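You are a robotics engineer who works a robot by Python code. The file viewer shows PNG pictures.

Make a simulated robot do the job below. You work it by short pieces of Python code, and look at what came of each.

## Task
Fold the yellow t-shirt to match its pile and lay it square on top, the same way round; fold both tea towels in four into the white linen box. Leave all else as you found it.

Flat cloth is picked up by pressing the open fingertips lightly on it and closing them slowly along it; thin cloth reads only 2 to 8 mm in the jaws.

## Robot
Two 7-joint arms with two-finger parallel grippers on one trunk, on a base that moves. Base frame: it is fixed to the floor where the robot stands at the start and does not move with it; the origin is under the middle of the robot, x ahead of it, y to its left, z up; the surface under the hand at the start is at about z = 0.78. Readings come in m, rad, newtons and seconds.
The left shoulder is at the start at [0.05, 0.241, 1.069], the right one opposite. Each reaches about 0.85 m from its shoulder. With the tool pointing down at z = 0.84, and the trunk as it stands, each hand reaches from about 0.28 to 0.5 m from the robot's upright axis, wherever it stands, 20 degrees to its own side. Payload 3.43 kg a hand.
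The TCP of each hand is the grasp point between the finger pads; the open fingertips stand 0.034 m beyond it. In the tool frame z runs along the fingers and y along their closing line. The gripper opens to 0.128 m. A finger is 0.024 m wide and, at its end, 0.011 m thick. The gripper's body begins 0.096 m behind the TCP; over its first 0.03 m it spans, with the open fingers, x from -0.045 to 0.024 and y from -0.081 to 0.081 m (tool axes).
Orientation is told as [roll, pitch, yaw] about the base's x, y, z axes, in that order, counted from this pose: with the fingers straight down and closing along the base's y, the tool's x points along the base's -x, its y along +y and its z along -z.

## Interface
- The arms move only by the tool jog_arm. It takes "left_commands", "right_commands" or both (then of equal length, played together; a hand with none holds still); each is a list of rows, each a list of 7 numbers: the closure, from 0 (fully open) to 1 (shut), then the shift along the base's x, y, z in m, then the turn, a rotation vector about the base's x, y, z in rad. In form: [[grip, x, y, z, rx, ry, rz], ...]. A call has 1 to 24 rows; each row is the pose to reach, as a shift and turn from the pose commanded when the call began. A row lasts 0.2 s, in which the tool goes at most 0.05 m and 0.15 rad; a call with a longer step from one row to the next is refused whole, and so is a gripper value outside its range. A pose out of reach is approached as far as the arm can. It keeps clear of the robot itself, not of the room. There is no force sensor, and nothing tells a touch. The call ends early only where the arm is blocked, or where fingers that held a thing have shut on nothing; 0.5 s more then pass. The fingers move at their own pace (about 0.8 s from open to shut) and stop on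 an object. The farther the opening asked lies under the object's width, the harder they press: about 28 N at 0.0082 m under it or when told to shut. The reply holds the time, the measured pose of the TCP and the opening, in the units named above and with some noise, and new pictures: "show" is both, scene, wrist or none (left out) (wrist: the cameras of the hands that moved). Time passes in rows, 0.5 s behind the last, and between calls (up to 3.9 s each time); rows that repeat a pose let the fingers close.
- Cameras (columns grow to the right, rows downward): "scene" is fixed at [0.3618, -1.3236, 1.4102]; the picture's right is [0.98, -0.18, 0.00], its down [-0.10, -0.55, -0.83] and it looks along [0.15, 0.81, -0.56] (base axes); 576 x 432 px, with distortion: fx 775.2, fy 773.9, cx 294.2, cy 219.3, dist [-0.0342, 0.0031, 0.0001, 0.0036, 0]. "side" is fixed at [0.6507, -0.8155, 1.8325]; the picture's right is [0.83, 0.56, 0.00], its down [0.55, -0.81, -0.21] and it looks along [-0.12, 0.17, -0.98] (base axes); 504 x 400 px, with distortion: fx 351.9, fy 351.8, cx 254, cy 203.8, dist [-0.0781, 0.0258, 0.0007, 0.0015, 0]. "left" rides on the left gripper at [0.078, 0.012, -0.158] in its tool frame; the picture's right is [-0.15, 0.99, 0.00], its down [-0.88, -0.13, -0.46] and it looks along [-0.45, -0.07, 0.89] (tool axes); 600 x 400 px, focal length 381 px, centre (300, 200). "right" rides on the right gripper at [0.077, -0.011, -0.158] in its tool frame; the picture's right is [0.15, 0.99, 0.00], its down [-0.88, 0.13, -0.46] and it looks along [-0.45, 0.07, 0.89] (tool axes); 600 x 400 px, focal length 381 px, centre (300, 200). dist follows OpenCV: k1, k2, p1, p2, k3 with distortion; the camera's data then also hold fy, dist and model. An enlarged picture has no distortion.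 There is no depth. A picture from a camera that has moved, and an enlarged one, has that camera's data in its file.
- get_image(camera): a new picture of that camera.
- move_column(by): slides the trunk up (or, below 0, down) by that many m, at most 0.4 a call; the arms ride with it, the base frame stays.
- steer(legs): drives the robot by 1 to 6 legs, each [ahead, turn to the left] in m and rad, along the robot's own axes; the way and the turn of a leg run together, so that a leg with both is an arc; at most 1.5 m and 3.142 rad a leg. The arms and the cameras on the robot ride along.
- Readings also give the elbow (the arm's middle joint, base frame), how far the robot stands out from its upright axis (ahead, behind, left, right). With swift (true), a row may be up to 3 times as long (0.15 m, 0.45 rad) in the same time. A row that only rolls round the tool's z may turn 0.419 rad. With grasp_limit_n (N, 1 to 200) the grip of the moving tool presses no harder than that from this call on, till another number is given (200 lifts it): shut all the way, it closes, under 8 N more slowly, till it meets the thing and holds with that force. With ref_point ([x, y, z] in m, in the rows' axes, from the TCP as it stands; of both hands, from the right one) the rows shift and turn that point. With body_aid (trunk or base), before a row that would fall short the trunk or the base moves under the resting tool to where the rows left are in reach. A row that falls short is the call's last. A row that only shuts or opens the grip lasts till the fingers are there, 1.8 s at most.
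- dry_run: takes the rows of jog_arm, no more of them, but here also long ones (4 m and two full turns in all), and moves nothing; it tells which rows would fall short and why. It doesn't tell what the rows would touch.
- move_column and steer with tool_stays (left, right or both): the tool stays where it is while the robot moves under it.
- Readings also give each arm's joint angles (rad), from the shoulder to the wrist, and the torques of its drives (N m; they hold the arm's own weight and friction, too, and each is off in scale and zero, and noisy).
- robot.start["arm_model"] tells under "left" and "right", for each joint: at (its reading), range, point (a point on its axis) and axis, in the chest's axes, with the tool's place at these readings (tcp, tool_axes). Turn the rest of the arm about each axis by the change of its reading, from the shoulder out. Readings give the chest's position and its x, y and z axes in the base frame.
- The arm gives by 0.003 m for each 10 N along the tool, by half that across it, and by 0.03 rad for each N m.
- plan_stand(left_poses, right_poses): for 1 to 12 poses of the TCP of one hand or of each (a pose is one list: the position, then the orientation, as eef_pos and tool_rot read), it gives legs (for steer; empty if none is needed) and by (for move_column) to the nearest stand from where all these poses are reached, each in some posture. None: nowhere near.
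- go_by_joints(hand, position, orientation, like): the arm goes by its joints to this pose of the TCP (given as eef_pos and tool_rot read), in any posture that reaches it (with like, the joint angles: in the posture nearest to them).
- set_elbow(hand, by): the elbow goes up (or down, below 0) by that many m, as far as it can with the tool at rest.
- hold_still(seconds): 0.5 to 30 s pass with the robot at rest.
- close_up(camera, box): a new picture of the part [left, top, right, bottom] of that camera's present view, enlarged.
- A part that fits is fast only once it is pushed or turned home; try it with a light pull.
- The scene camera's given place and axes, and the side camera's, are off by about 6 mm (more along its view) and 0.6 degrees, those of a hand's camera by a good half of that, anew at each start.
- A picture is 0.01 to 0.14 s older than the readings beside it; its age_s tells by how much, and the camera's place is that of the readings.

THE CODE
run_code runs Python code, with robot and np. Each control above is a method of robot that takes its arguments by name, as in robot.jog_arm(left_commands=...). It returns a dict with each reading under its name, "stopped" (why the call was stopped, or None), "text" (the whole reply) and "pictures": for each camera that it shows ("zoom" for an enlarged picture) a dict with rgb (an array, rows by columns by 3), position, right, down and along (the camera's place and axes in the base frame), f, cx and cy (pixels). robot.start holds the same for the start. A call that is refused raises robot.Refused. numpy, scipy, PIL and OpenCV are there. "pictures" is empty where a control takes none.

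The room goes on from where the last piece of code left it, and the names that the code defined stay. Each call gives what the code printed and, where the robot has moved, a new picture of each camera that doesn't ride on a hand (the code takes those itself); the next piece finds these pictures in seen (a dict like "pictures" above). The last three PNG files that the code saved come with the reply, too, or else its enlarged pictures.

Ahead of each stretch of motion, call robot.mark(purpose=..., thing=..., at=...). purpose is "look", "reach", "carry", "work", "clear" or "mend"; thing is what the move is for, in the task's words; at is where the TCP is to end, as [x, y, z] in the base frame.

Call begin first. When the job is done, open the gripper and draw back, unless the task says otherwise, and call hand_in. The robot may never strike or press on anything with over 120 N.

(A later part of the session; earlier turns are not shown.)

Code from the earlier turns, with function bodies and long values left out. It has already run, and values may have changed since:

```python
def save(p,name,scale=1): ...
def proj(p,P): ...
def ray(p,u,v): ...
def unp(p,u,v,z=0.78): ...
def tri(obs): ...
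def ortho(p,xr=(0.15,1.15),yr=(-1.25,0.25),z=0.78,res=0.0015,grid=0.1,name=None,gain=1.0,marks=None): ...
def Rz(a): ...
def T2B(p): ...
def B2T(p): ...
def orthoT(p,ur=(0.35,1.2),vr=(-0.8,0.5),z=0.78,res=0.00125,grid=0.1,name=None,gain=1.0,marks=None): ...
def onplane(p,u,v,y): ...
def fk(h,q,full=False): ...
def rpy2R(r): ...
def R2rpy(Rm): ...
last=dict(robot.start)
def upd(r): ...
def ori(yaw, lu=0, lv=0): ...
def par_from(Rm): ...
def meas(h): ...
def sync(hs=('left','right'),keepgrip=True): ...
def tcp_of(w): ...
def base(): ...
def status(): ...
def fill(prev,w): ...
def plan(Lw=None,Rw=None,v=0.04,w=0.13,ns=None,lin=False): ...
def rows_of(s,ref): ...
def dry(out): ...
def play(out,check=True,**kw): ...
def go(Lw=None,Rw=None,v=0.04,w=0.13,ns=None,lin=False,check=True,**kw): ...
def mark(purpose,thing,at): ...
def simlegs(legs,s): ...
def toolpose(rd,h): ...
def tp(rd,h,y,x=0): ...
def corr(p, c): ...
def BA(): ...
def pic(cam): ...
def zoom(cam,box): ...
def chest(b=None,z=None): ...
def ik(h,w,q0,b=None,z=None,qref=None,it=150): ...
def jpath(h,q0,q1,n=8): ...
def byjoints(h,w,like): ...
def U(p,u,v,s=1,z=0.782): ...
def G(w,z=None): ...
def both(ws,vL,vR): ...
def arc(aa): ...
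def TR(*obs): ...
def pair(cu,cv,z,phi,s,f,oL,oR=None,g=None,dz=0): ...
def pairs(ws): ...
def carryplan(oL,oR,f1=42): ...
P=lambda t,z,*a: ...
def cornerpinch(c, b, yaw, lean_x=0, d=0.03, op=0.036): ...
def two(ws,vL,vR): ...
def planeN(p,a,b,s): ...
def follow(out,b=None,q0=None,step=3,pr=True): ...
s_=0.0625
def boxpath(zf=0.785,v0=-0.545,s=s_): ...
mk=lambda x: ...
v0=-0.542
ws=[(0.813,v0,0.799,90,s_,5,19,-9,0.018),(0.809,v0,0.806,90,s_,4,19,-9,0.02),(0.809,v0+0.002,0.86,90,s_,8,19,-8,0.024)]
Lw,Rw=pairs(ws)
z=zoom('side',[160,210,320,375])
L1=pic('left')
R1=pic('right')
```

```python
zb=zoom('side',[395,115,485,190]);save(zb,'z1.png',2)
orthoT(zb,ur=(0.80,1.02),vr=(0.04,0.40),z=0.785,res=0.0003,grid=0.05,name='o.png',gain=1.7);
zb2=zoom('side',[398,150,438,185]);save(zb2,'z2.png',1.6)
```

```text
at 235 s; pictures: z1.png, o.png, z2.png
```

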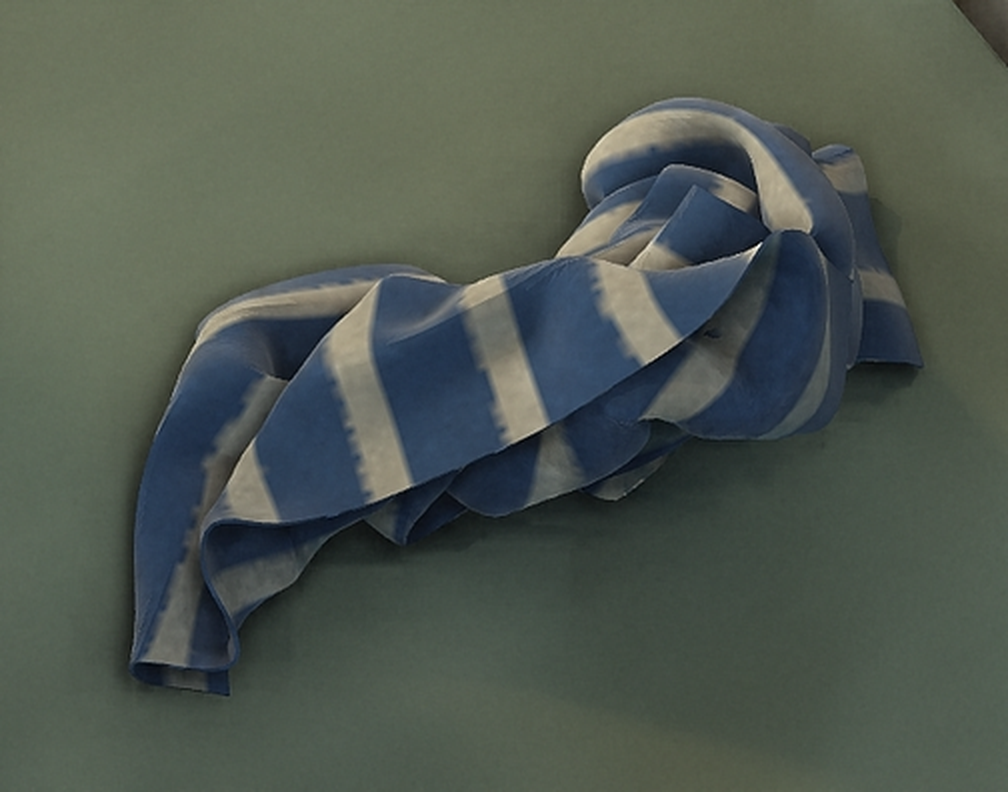

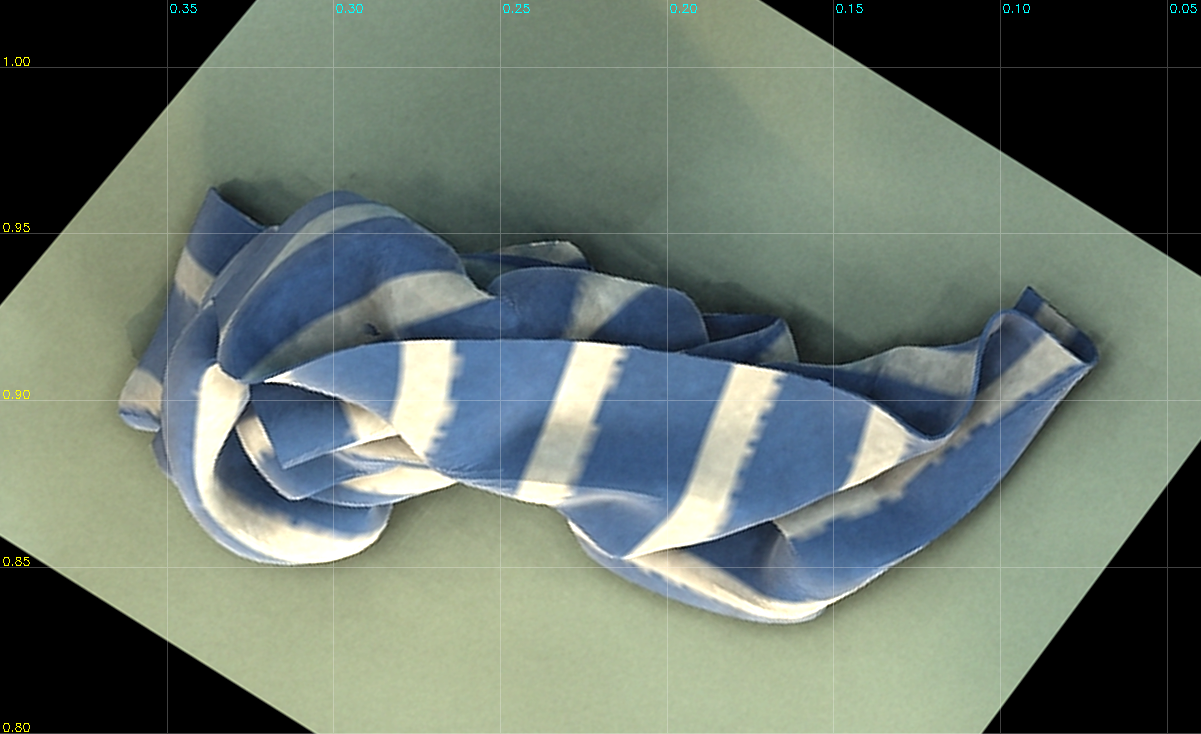

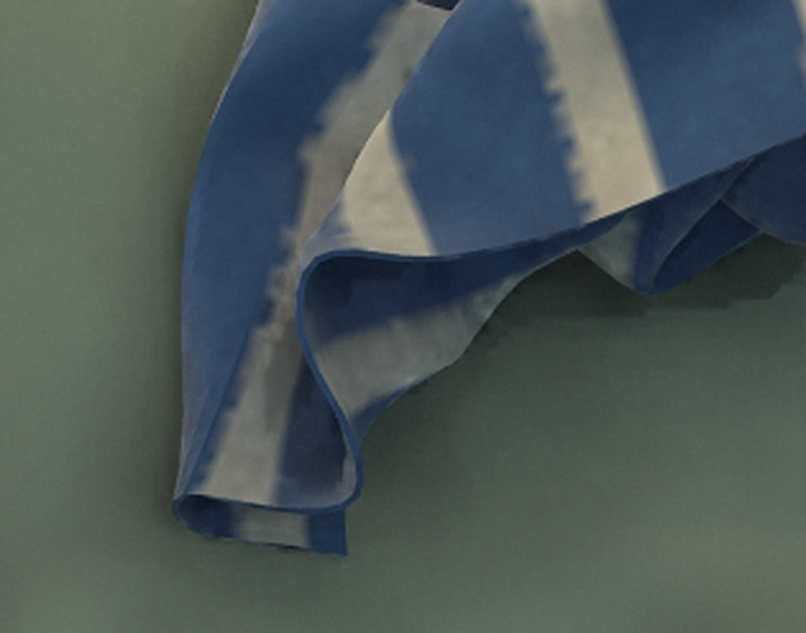

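```python
mark('reach','blue tea towel',[0.88,0.28,0.84])
out=plan([[0.78,-0.1,0.94,-35,12,-2,0.036],[0.85,0.22,0.92,20,22,12,0.036]],None,v=0.045);print(dry(out));play(out);status()
L1=pic('left');save(L1,'l.png',1.8)
```

```text
every row is in reach
t 239.3 base [  0.222  -0.301 -15.247] chest z 1.0688 stopped None
left tip [ 0.8499  0.2195  0.9197 19.8777 22.2158 11.9103  0.0364] err [-0.0001 -0.0005 -0.0003] elbow [0.46 0.21 1.08] q [1.883, 1.47, -1.611, 1.421, 1.281, -1.503, 0.532]
right tip [ 0.7003 -0.5999  0.9301 89.7866  9.969  -0.1523  0.036 ] err [0.0003 0.0001 0.0001] elbow [ 0.41 -0.76  1.15] q [1.899, 0.618, -1.642, 1.531, 1.724, -1.562, -0.922]
at 239 s; pictures: scene, side, l.png
```

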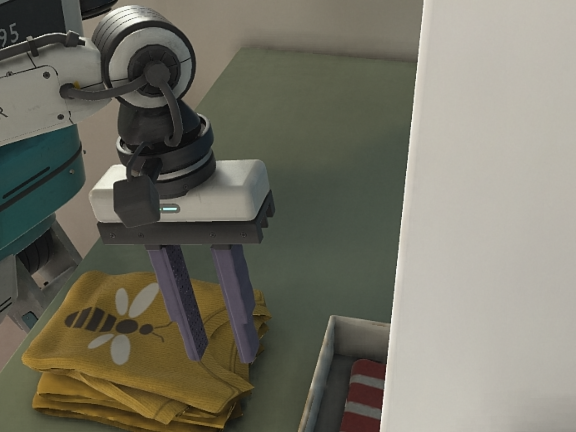

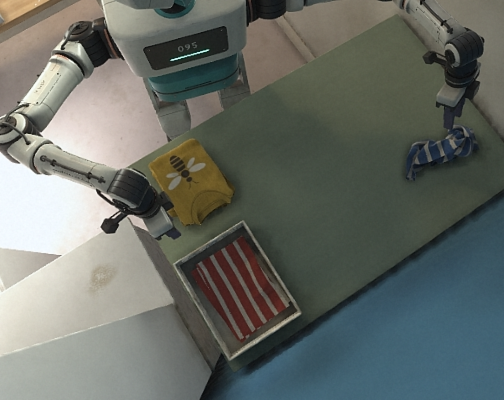

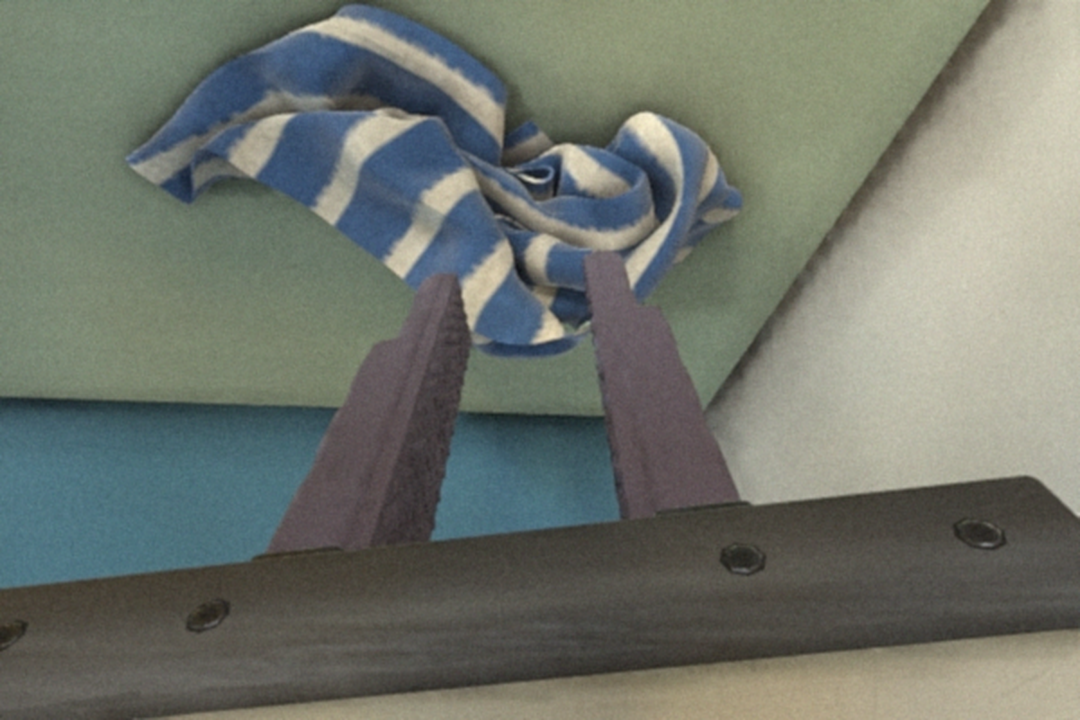

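```python
zl=zoom('left',[260,50,420,210]);save(zl,'l.png',1.8)
zb2=zoom('side',[435,118,480,160]);save(zb2,'z2.png',2)
```

```text
at 239 s; pictures: l.png, z2.png
```

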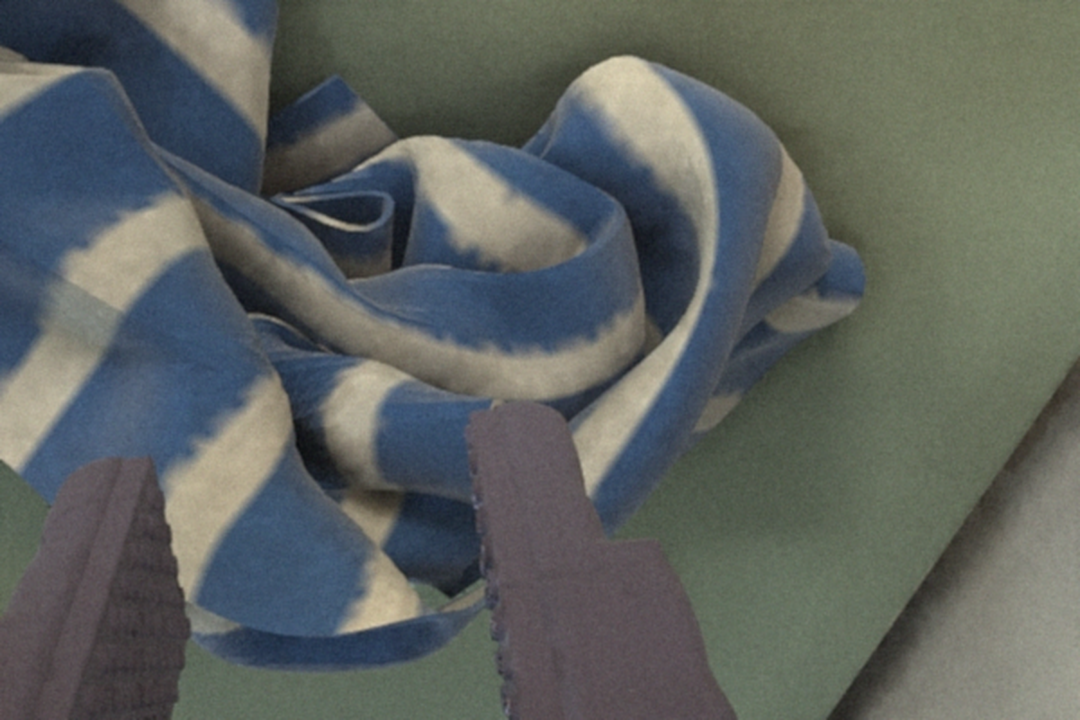

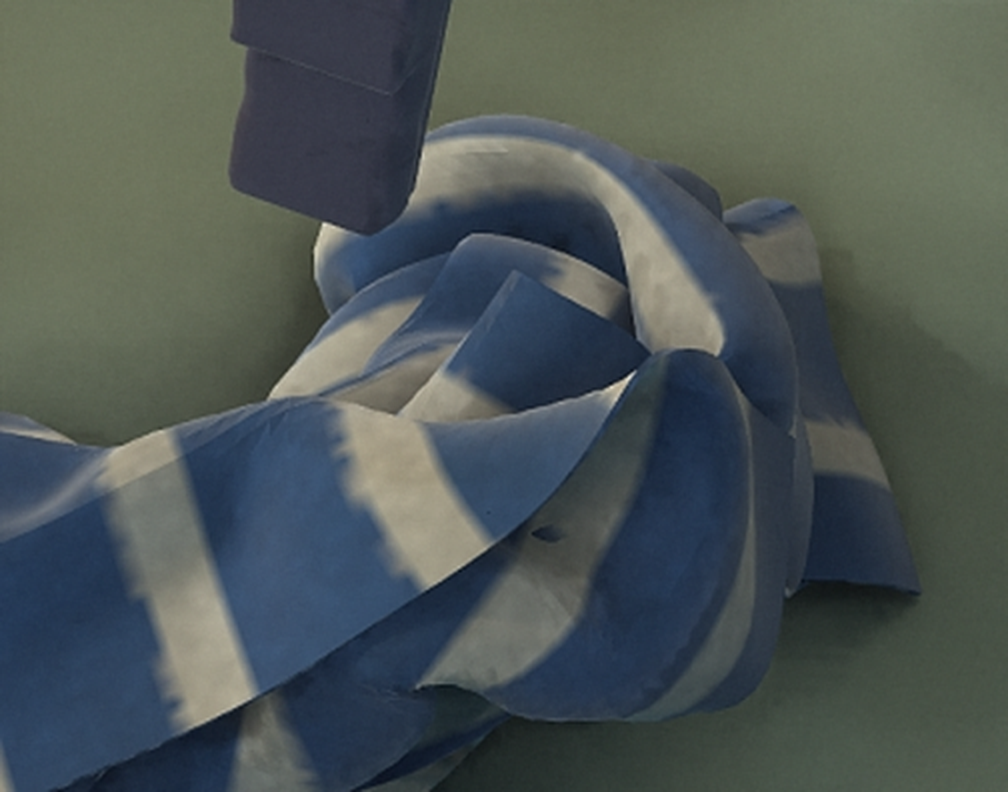

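```python
status()
print(U(zl,337,76,1.8,0.781))
L1=pic('left'); save(L1,'L1.png',1.8)
S=pic('side'); save(S,'S.png',2)
import inspect
save(zl,'zl.png',1.8)
```

```text
t 239.3 base [  0.222  -0.301 -15.247] chest z 1.0688 stopped None
left tip [ 0.8499  0.2195  0.9197 19.8777 22.2158 11.9103  0.0364] err [-0.0001 -0.0005 -0.0003] elbow [0.46 0.21 1.08] q [1.883, 1.47, -1.611, 1.421, 1.281, -1.503, 0.532]
right tip [ 0.7003 -0.5999  0.9301 89.7866  9.969  -0.1523  0.036 ] err [0.0003 0.0001 0.0001] elbow [ 0.41 -0.76  1.15] q [1.899, 0.618, -1.642, 1.531, 1.724, -1.562, -0.922]
[0.8729 0.242  0.781 ]
at 239 s; pictures: L1.png, S.png, zl.png
```

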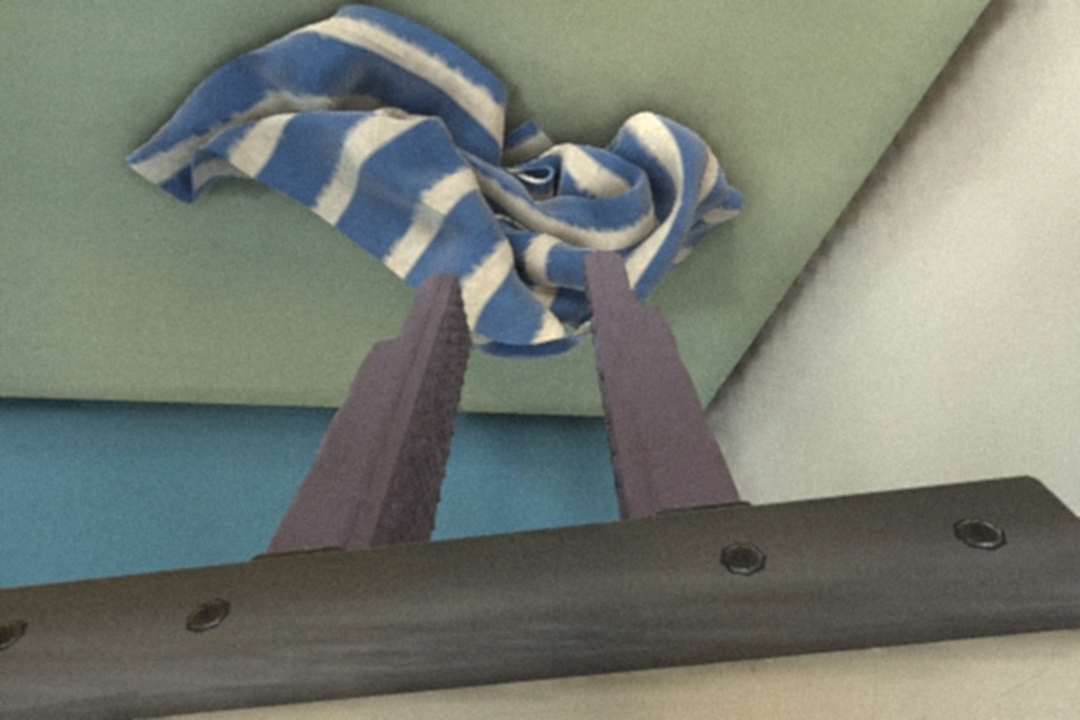

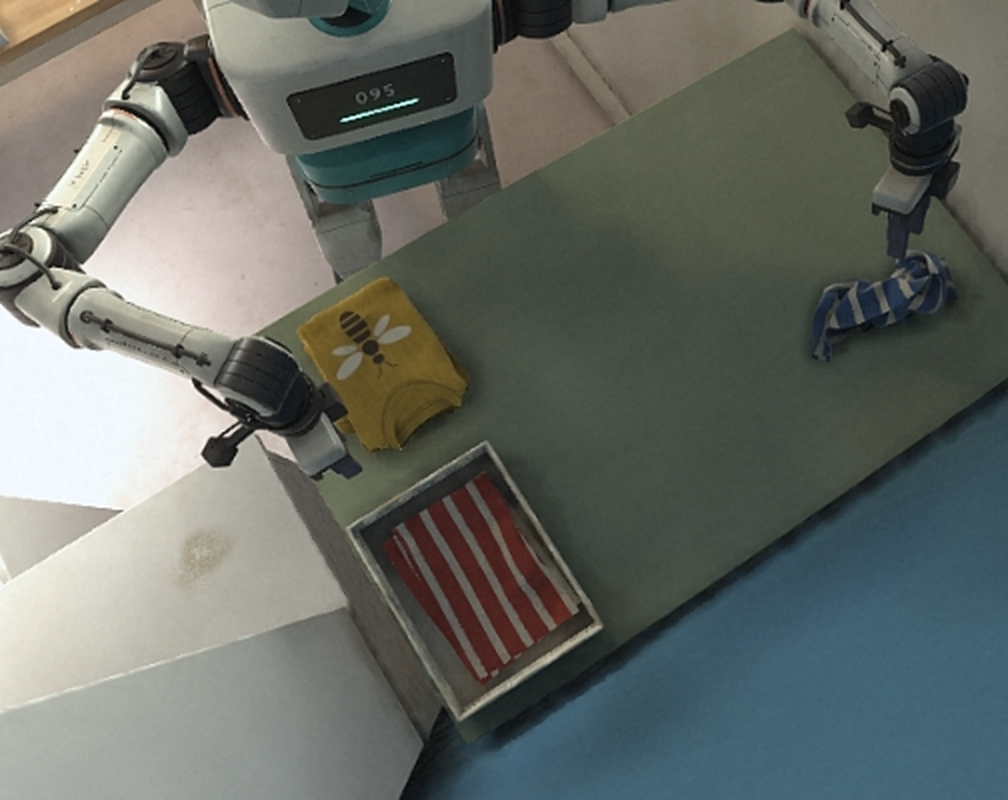

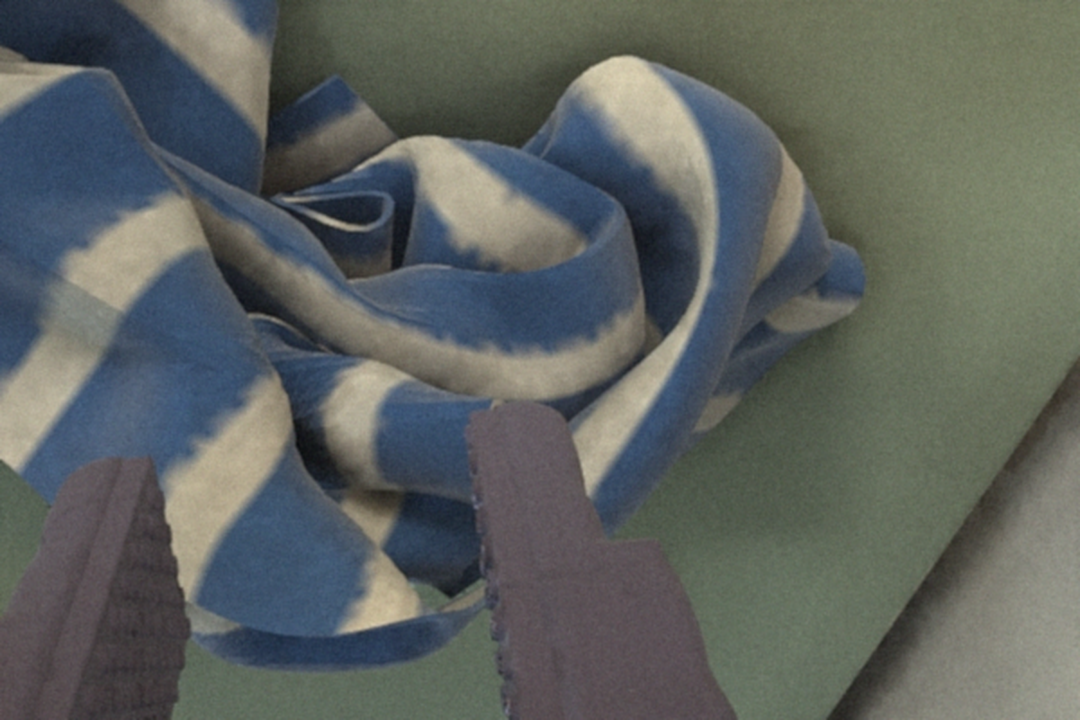

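```python
za=zoom('left',[60,20,200,130]); save(za,'za.png',1.6)
zd=zoom('left',[240,40,360,130]); save(zd,'zd.png',1.6)
zs=zoom('side',[395,115,490,190]); save(zs,'zs.png',1.8)
print(za['rgb'].shape, zd['rgb'].shape, zs['rgb'].shape)
```

```text
(400, 600, 3) (400, 600, 3) (396, 504, 3)
at 239 s; pictures: za.png, zd.png, zs.png
```

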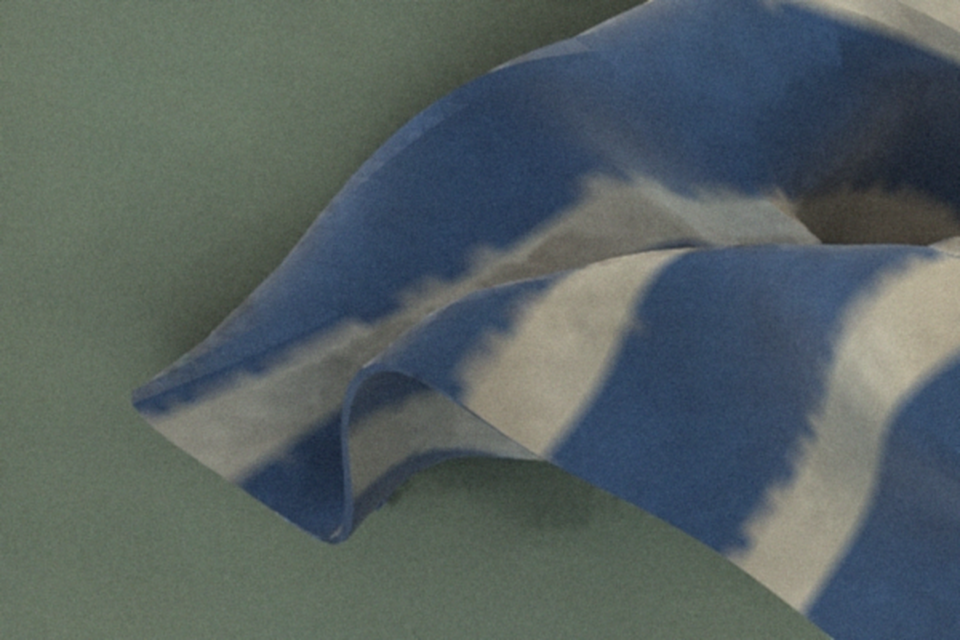

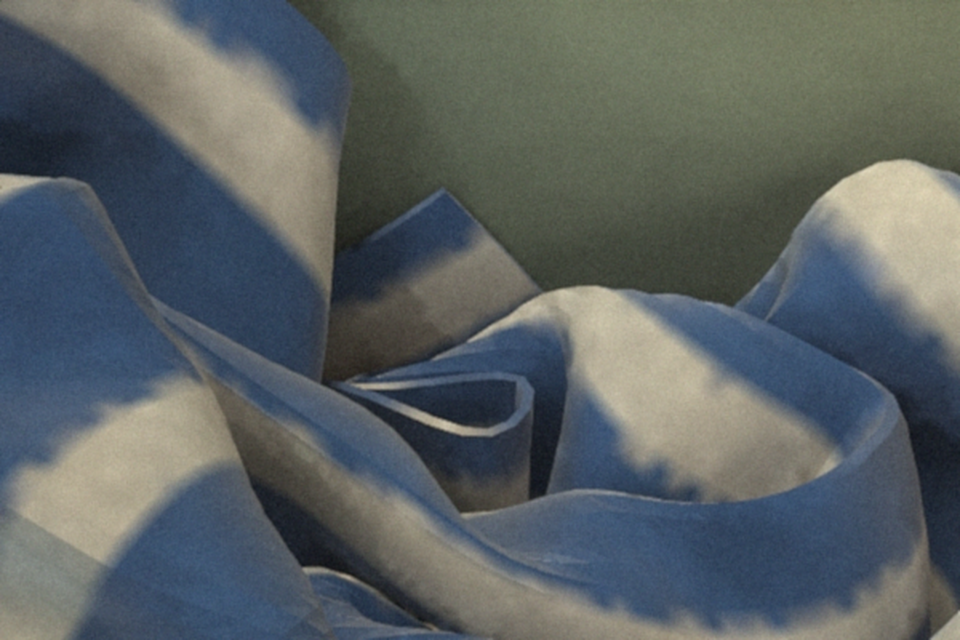

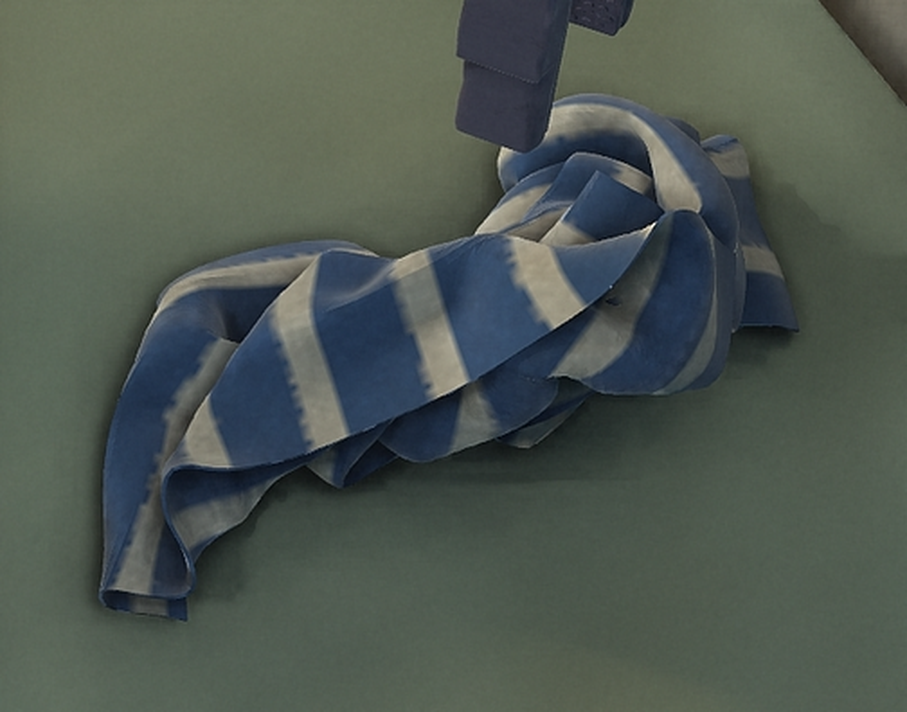

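```python
print('Ufold',TR((za,135,400,1.6),(zs,103,598,1.8)))
print('Sfold',TR((za,335,541,1.6),(zs,188,592,1.8)))
print('arch',TR((za,365,372,1.6),(zs,170,470,1.8)))
print('corner',U(zs,186,619,1.8,0.781))
for px in [(135,400),(335,541),(220,330),(330,210),(480,80),(370,320),(240,480),(545,460)]:
    print(px,U(za,*px,1.6,0.79))
print(cornerpinch((0.7,0.0),(1,0),-90))
print(two([(0.822,1.134,31,30)],0.1,-0.35))
print(pairs([(0.66,-0.126,0.783,180,s_,0,18,-9,0.05,0.0009)]))
print(pairs([(1.053,-0.54,1.033,79,s_,72,21,-11,0,0)]))
print(G(0.044),G(0,0.8))
```

```text
Ufold (array([0.9128, 0.0695, 0.7905]), np.float64(1.0))
Sfold (array([0.9271, 0.0925, 0.7971]), np.float64(4.5))
arch (array([0.8889, 0.1044, 0.8115]), np.float64(0.4))
corner [0.9338 0.094  0.781 ]
(135, 400) [0.9134 0.0694 0.79  ]
(335, 541) [0.9342 0.091  0.79  ]
(220, 330) [0.9007 0.0819 0.79  ]
(330, 210) [0.8808 0.0979 0.79  ]
(480, 80) [0.8603 0.1174 0.79  ]
(370, 320) [0.8964 0.1005 0.79  ]
(240, 480) [0.925  0.0802 0.79  ]
(545, 460) [0.9159 0.1206 0.79  ]
([[np.float64(0.712), np.float64(0.0), np.float64(0.8), -90, np.float64(2.0), np.float64(0.0), 0.036], [np.float64(0.712), np.float64(0.0), np.float64(0.786)], [np.float64(0.712), np.float64(0.0), np.float64(0.7788)]], [[np.float64(0.729), np.float64(0.0), np.float64(0.779), -90, np.float64(3.0), np.float64(0.0), 0.002], [None, None, None, None, None, None, 0], [None, None, None, None, None, None, 0]])
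([[0.822, 0.1, 1.134, -90, 31, -30]], [[0.822, -0.35, 1.134, 90, 31, 30]])
([[np.float64(0.5975), np.float64(-0.126), 0.7839, 0, np.float64(18.0), np.float64(-2.204364238465236e-15), 0.05]], [[np.float64(0.7225), np.float64(-0.126), 0.7821, 180, np.float64(9.0), np.float64(-1.102182119232618e-15), 0.05]])
([[np.float64(1.064925562211034), np.float64(-0.47864830103452105), 1.033, -101, np.float64(66.67016830532437), np.float64(-34.35241851951218), 0]], [[np.float64(1.0410744377889658), np.float64(-0.601351698965479), 1.033, 79, np.float64(68.57825825908981), np.float64(-24.536146685035536), 0]])
[None, None, None, None, None, None, 0.044] [None, None, 0.8, None, None, None, 0]
at 239 s; pictures: none, as the robot has not moved
```

```python
app=[[0.885,0.115,0.875,-35,16,-3,0.04],[0.903,0.091,0.815,-45,15,-6,0.04],[0.908,0.089,0.793],[0.9105,0.088,0.7815]]
out=plan(app,None,v=[0.04,0.03,0.015,0.005])
r=follow(out)
print(dry(out))
q=np.array(last['left_joints']) if 'left_joints' in last else None
print([k for k in last.keys()])
```

```text
left [ 0.85  0.22  0.92 20.   22.   12.  ] [ 1.88  1.47 -1.61  1.42  1.28 -1.51  0.53] 0.0 el [0.46 0.21 1.08] cam [0.69 0.15 1.06]
left [ 0.86  0.18  0.91 -2.44 19.5   6.02] [ 1.87  1.39 -1.62  1.35  1.39 -1.52  0.16] 0.0 el [0.48 0.2  1.09] cam [0.7  0.17 1.07]
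left [  0.87   0.14   0.9  -20.72  17.51   1.04] [ 1.84  1.33 -1.63  1.29  1.49 -1.49 -0.14] 0.0 el [0.5  0.19 1.09] cam [0.72 0.18 1.06]
left [  0.88   0.12   0.88 -35.    16.    -3.  ] [ 1.78  1.26 -1.64  1.22  1.57 -1.43 -0.39] 0.0 el [0.52 0.17 1.09] cam [0.75 0.18 1.04]
left [  0.9    0.09   0.82 -45.    15.    -6.  ] [ 1.65  1.19 -1.67  1.14  1.66 -1.28 -0.59] 0.0 el [0.54 0.16 1.08] cam [0.78 0.18 0.98]
left [  0.91   0.09   0.79 -45.    15.    -6.  ] [ 1.59  1.17 -1.68  1.1   1.67 -1.22 -0.6 ] 0.0 el [0.54 0.16 1.07] cam [0.79 0.18 0.95]
left [  0.91   0.09   0.78 -45.    15.    -6.  ] [ 1.58  1.16 -1.68  1.09  1.68 -1.2  -0.6 ] 0.0 el [0.54 0.15 1.07] cam [0.79 0.18 0.95]
every row is in reach
['stopped', 'text', 'time_s', 'left_eef_pos', 'left_tool_rot', 'left_grip_width', 'left_joint angles', 'left_joint torques', 'left_elbow', 'right_eef_pos', 'right_tool_rot', 'right_grip_width', 'right_joint angles', 'right_joint torques', 'right_elbow', 'trunk travel left (down, up)', 'robot x, y, heading', 'stands out', 'chest position', 'chest axes', 'pictures', 'arm_model', "left joints allow a turn about the tool's z of", "right joints allow a turn about the tool's z of"]
at 239 s; pictures: scene, side
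```

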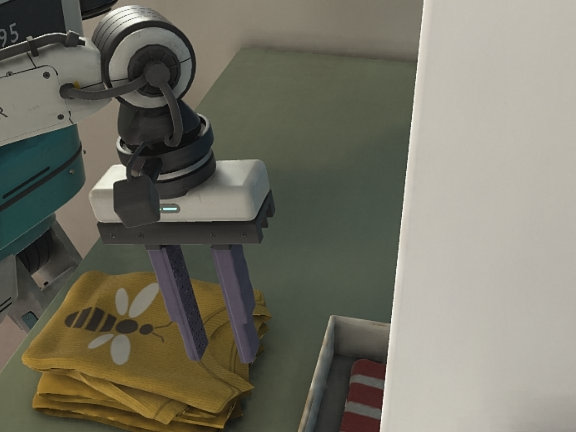

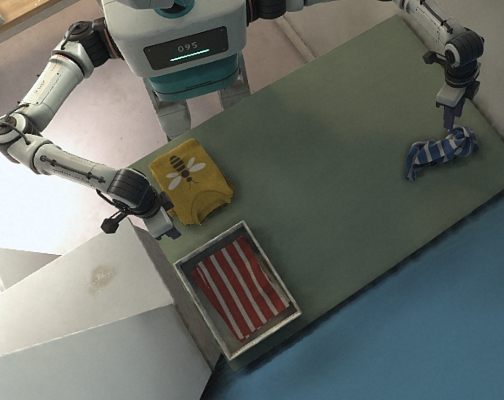

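```python
mark('reach','blue tea towel',[0.9105,0.088,0.815])
play(out)
status()
L2=pic('left'); save(L2,'L2.png',1.8)
zs=zoom('side',[380,105,475,180]); save(zs,'zs.png',1.8)
```

```text
t 242.8 base [  0.222  -0.301 -15.247] chest z 1.0689 stopped None
left tip [  0.9095   0.0877   0.7861 -44.7821  15.0135  -6.2248   0.0392] err [-0.001  -0.0003  0.0046] elbow [0.54 0.15 1.07] q [1.597, 1.162, -1.7, 1.091, 1.689, -1.204, -0.602]
right tip [ 0.6996 -0.6001  0.9306 89.9013 10.0838 -0.1326  0.036 ] err [-0.0004 -0.0001  0.0006] elbow [ 0.4  -0.76  1.16] q [1.915, 0.616, -1.667, 1.531, 1.74, -1.548, -0.925]
at 243 s; pictures: scene, side, L2.png, zs.png
```

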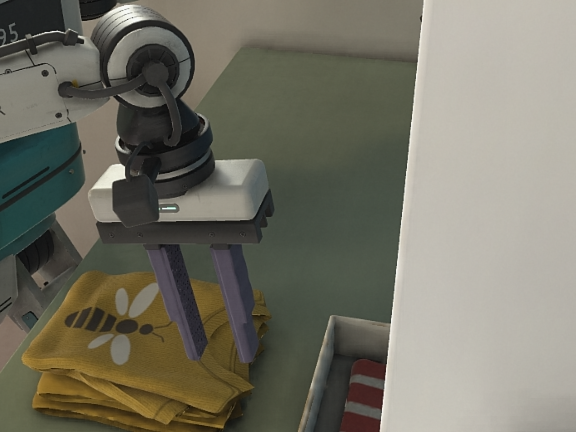

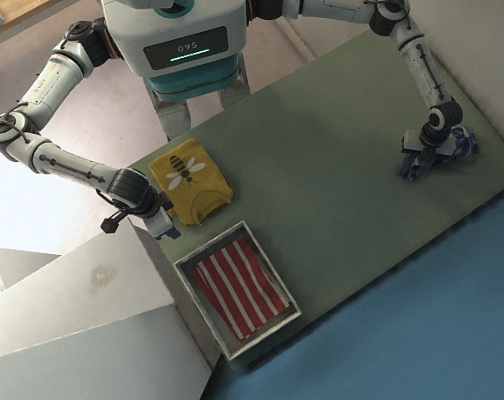

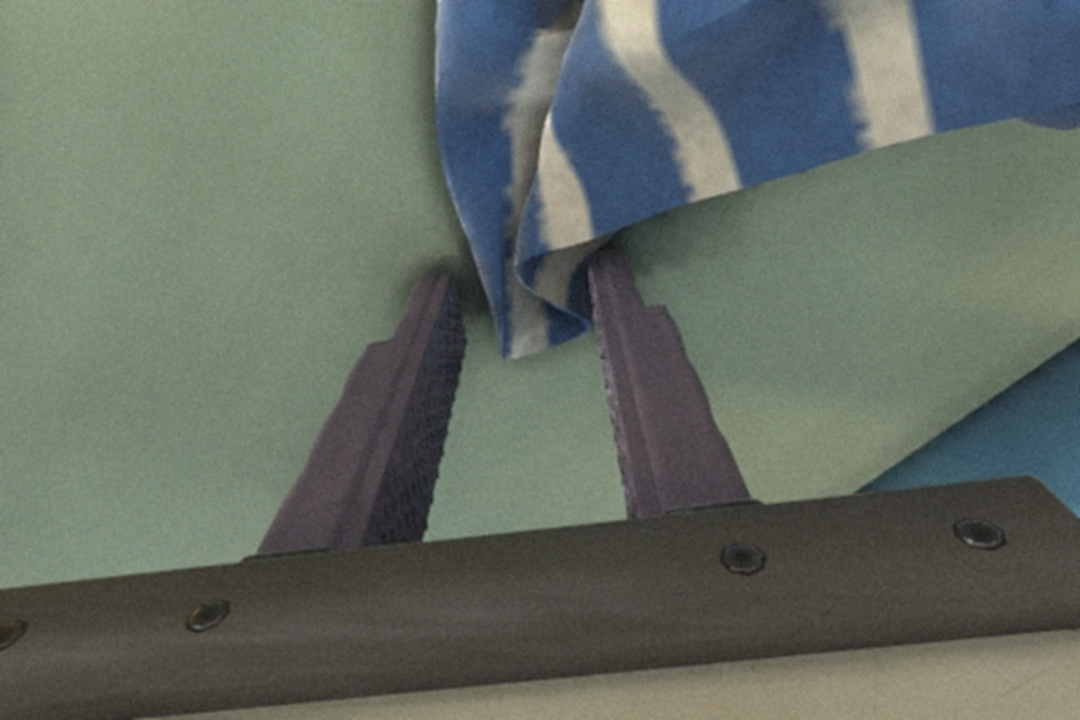

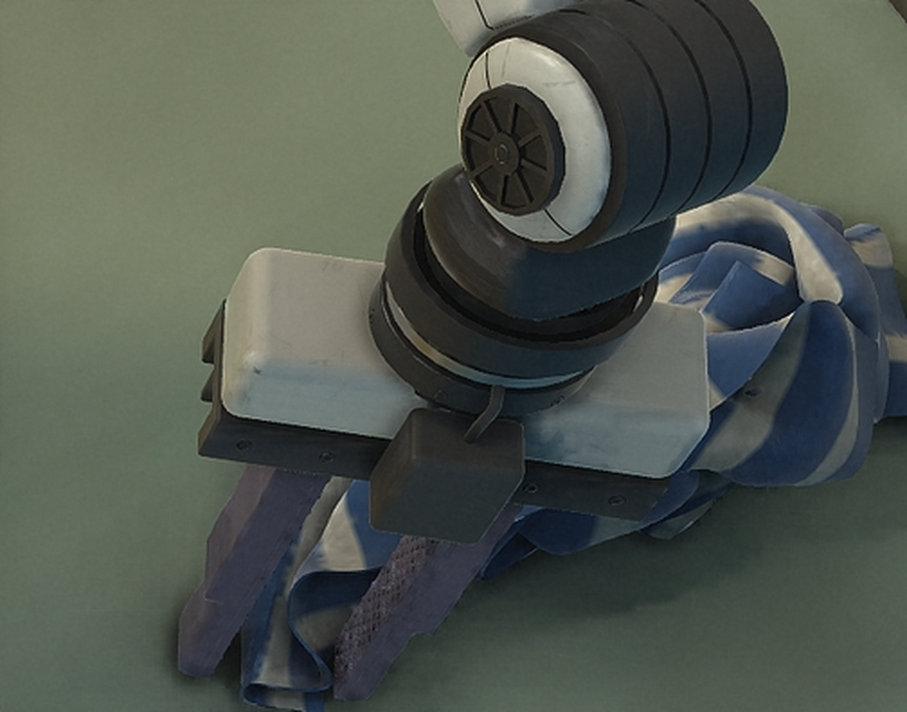

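```python
go([G(0.0,0.7835),G(0),G(0)],None,ns=[5,1,1],lin=True)
status()
lift=[[0.895,0.08,0.87,-50,20,-8,0],[0.85,0.05,1.02,-65,32,-14],[0.79,-0.02,1.20,-85,48,-22],[0.735,-0.10,1.385,-100,62,-26]]
out=plan(lift,None,v=0.035)
r=follow(out)
print(dry(out))
```

```text
t 250.4 base [  0.222  -0.301 -15.247] chest z 1.0687 stopped None
left tip [  0.9111   0.0871   0.7861 -45.0004  15.3495  -5.9293   0.009 ] err [ 0.0006 -0.0009  0.0026] elbow [0.54 0.15 1.07] q [1.595, 1.162, -1.698, 1.096, 1.681, -1.201, -0.6]
right tip [ 0.6998 -0.6002  0.9303 89.7866  9.969  -0.1523  0.036 ] err [-0.0002 -0.0002  0.0003] elbow [ 0.4  -0.76  1.16] q [1.915, 0.616, -1.667, 1.529, 1.74, -1.548, -0.925]
left [  0.91   0.09   0.78 -45.    15.    -6.  ] [ 1.59  1.16 -1.7   1.09  1.69 -1.2  -0.61] 0.0 el [0.54 0.15 1.07] cam [0.79 0.18 0.95]
left [  0.9    0.08   0.87 -50.    20.    -8.  ] [ 1.75  1.29 -1.64  1.3   1.63 -1.31 -0.6 ] 0.0 el [0.51 0.18 1.09] cam [0.77 0.18 1.02]
left [  0.87   0.06   0.96 -58.45  26.89 -11.38] [ 1.9   1.4  -1.55  1.5   1.62 -1.41 -0.65] 0.0 el [0.48 0.2  1.09] cam [0.74 0.18 1.09]
left [  0.84   0.04   1.05 -68.27  34.59 -15.34] [ 2.04  1.46 -1.44  1.64  1.64 -1.5  -0.72] 0.0 el [0.46 0.21 1.1 ] cam [0.71 0.18 1.16]
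left [  0.81   0.01   1.14 -78.68  42.76 -19.7 ] [ 2.16  1.44 -1.33  1.74  1.66 -1.56 -0.76] 0.0 el [0.46 0.21 1.11] cam [0.67 0.16 1.23]
left [  0.78  -0.03   1.23 -87.81  50.46 -22.87] [ 2.29  1.33 -1.23  1.75  1.65 -1.63 -0.77] 0.0 el [0.47 0.19 1.14] cam [0.65 0.13 1.31]
left [  0.75  -0.07   1.32 -95.53  57.55 -25.06] [ 2.42  1.14 -1.17  1.67  1.6  -1.69 -0.8 ] 0.0 el [0.49 0.16 1.18] cam [0.62 0.09 1.39]
left [   0.73   -0.1     1.38 -100.     62.    -26.  ] [ 2.51  0.99 -1.16  1.57  1.55 -1.73 -0.84] 0.0 el [0.5  0.14 1.22] cam [0.6  0.06 1.44]
every row is in reach
at 250 s; pictures: scene, side
```

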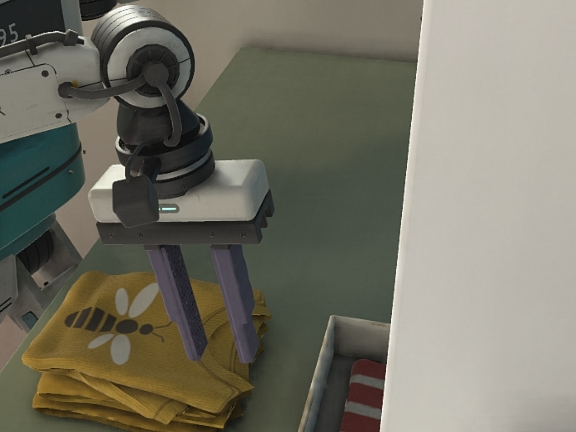

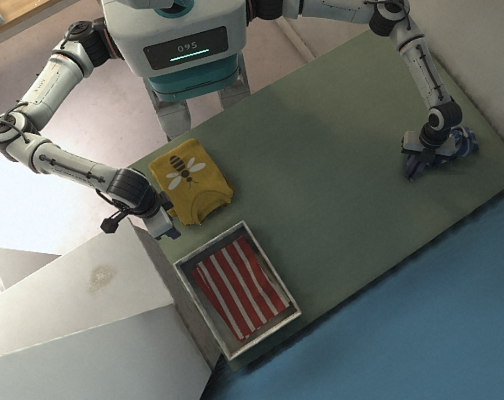

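```python
mark('carry','blue tea towel',[0.735,-0.10,1.385])
play(out)
status()
zs=zoom('side',[250,20,450,180]); save(zs,'zs.png',1.8)
```

```text
t 255.0 base [  0.222  -0.301 -15.247] chest z 1.069 stopped None
left tip [  0.7345  -0.1012   1.3856 -99.9058  62.2115 -26.0275   0.0032] err [-0.0005 -0.0012  0.0006] elbow [0.49 0.14 1.23] q [2.545, 0.991, -1.203, 1.574, 1.562, -1.709, -0.829]
right tip [ 0.7002 -0.5996  0.9302 89.9112  9.969  -0.2458  0.036 ] err [0.0002 0.0004 0.0002] elbow [ 0.4  -0.76  1.16] q [1.915, 0.616, -1.667, 1.531, 1.738, -1.548, -0.923]
at 255 s; pictures: scene, side, zs.png
```

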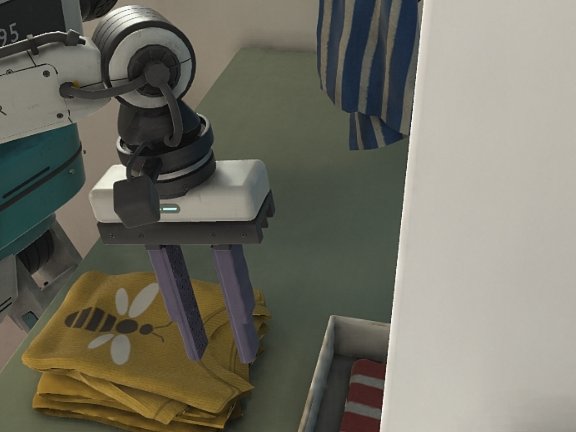

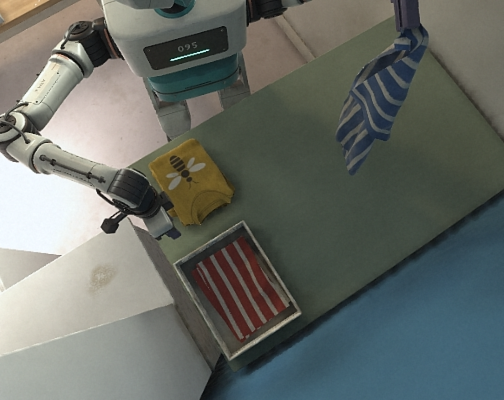

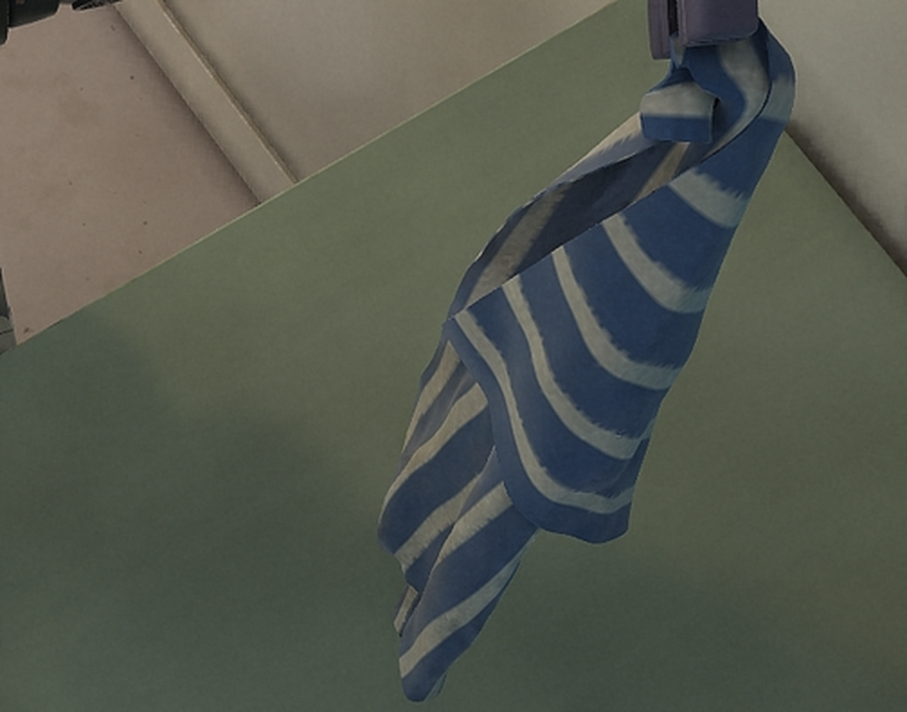

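```python
zc=zoom('scene',[280,0,450,170]); save(zc,'zc.png',1.8)
zs=zoom('side',[310,70,420,190]); save(zs,'zs.png',1.8)
L3=pic('left'); save(L3,'L3.png',1.5)
```

```text
at 260 s; pictures: zc.png, zs.png, L3.png
```

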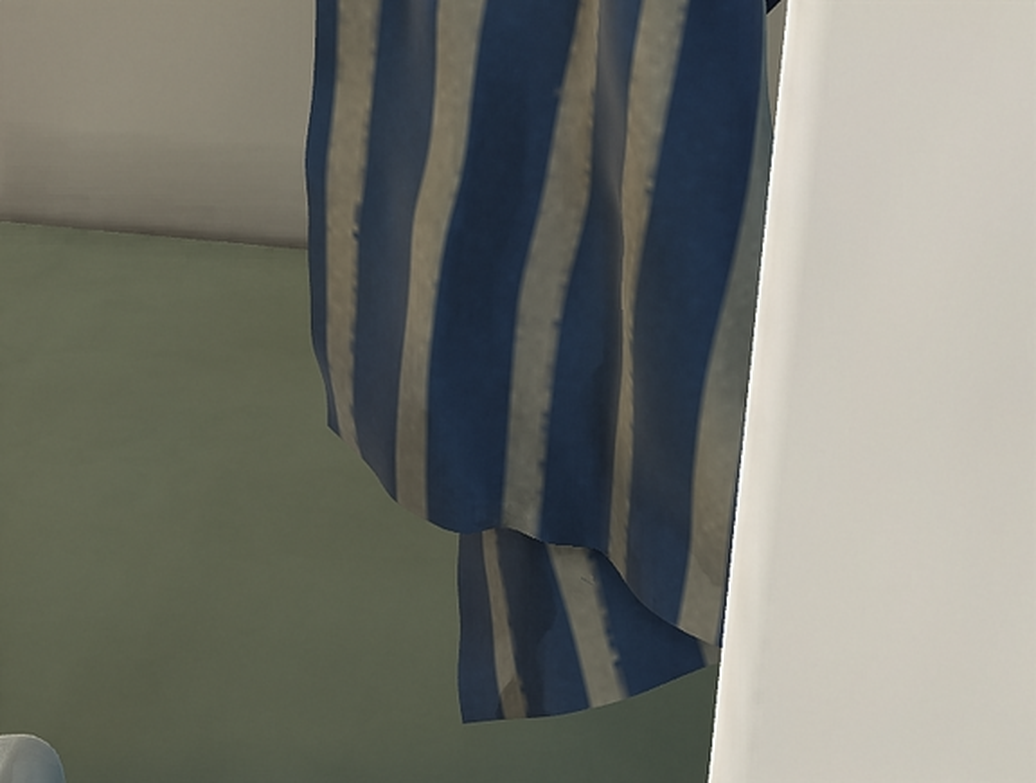

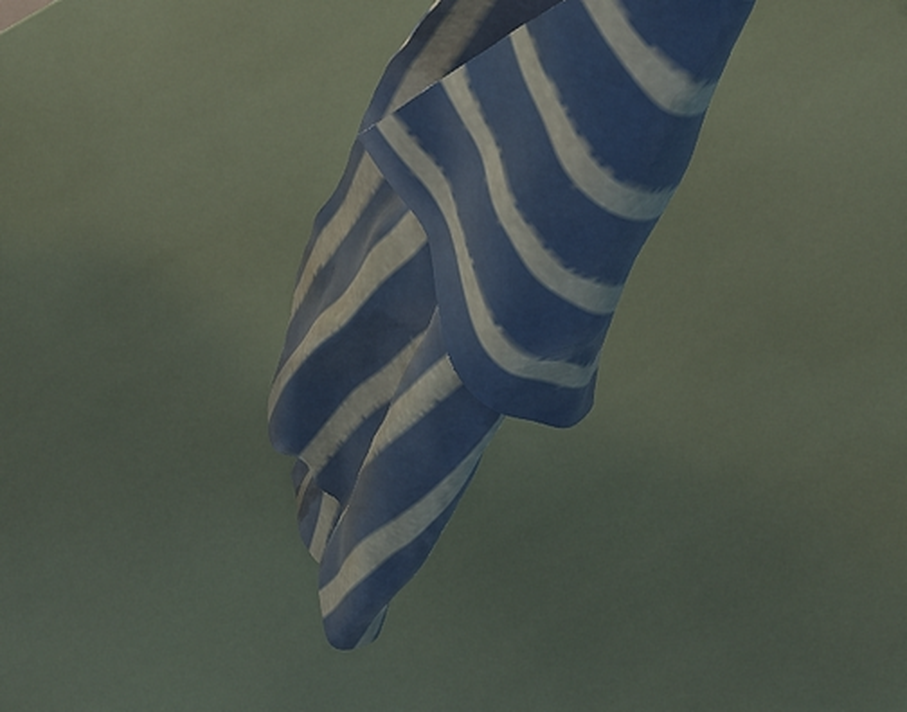

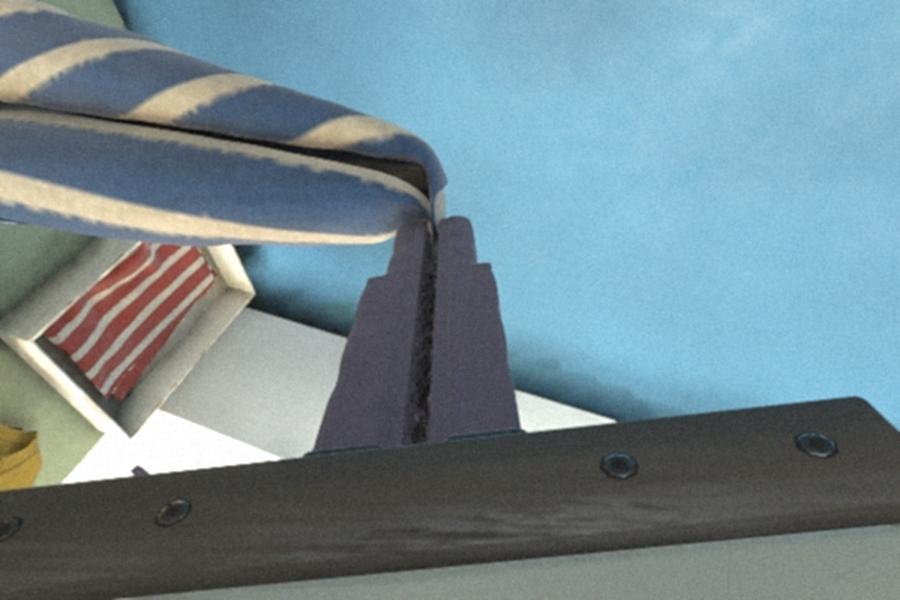

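```python
g=np.array([0.7345,-0.1012,1.3856])
for z in [0.79,0.80,0.81,0.82,0.83,0.84,0.85,0.86,0.88]:
    p=U(zc,463,722,1.8,z); print(z,p,round(np.linalg.norm(p-g),3))
print('B')
for z in [0.88,0.90,0.92,0.94]:
    p=U(zc,328,428,1.8,z); print(z,p,round(np.linalg.norm(p-g),3))
print(TR((zc,505,528,1.8),(zs,300,457,1.8)))
print(TR((zc,605,552,1.8),(zs,340,500,1.8)))
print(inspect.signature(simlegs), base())
print(last['stands out'])
b2=(0.222,-0.301,np.radians(10))
print(follow.__doc__, ik.__doc__)
import dis
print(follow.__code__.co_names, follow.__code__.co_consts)
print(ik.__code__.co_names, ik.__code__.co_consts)
```

```text
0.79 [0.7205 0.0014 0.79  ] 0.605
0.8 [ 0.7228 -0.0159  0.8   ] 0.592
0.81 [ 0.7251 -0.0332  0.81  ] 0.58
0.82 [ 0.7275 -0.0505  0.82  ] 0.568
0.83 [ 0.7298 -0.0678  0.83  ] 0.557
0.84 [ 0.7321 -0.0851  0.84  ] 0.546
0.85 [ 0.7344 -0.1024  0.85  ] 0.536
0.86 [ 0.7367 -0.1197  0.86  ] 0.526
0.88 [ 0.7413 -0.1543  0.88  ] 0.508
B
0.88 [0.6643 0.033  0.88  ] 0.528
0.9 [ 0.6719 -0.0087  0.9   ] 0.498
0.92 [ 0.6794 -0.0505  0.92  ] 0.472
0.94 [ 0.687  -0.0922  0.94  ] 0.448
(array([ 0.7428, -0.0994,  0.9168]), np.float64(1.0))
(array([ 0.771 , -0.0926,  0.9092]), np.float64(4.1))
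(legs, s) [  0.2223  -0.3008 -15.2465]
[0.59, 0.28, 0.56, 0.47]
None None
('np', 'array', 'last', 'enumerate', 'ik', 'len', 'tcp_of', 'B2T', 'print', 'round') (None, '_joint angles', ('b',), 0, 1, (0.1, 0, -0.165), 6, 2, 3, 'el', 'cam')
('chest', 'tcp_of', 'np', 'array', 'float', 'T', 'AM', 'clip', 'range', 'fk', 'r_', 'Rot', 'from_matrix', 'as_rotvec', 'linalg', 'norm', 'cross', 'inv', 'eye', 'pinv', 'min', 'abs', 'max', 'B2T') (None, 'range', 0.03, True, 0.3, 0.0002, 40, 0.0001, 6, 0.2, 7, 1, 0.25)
at 260 s; pictures: none, as the robot has not moved
```

```python
mark('reach','blue tea towel, lowest corner',[0.78,-0.37,0.96])
r=upd(robot.steer(legs=[[0,np.radians(25.5)]],tool_stays='left')); sync()
status()
R1=pic('right'); save(R1,'R1.png',1.5)
```

```text
t 264.2 base [ 0.219 -0.292  9.677] chest z 1.0687 stopped None
left tip [  0.7365  -0.1042   1.3852 -99.9969  61.9544 -26.0628   0.0032] err [0. 0. 0.] elbow [0.39 0.14 1.26] q [2.32, 0.599, -1.175, 1.325, 1.656, -1.358, -0.965]
right tip [  0.7847  -0.3683   0.9297 115.2883   9.1397   4.1269   0.036 ] err [0. 0. 0.] elbow [ 0.59 -0.64  1.15] q [1.904, 0.618, -1.651, 1.531, 1.73, -1.557, -0.929]
at 265 s; pictures: scene, side, R1.png
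```

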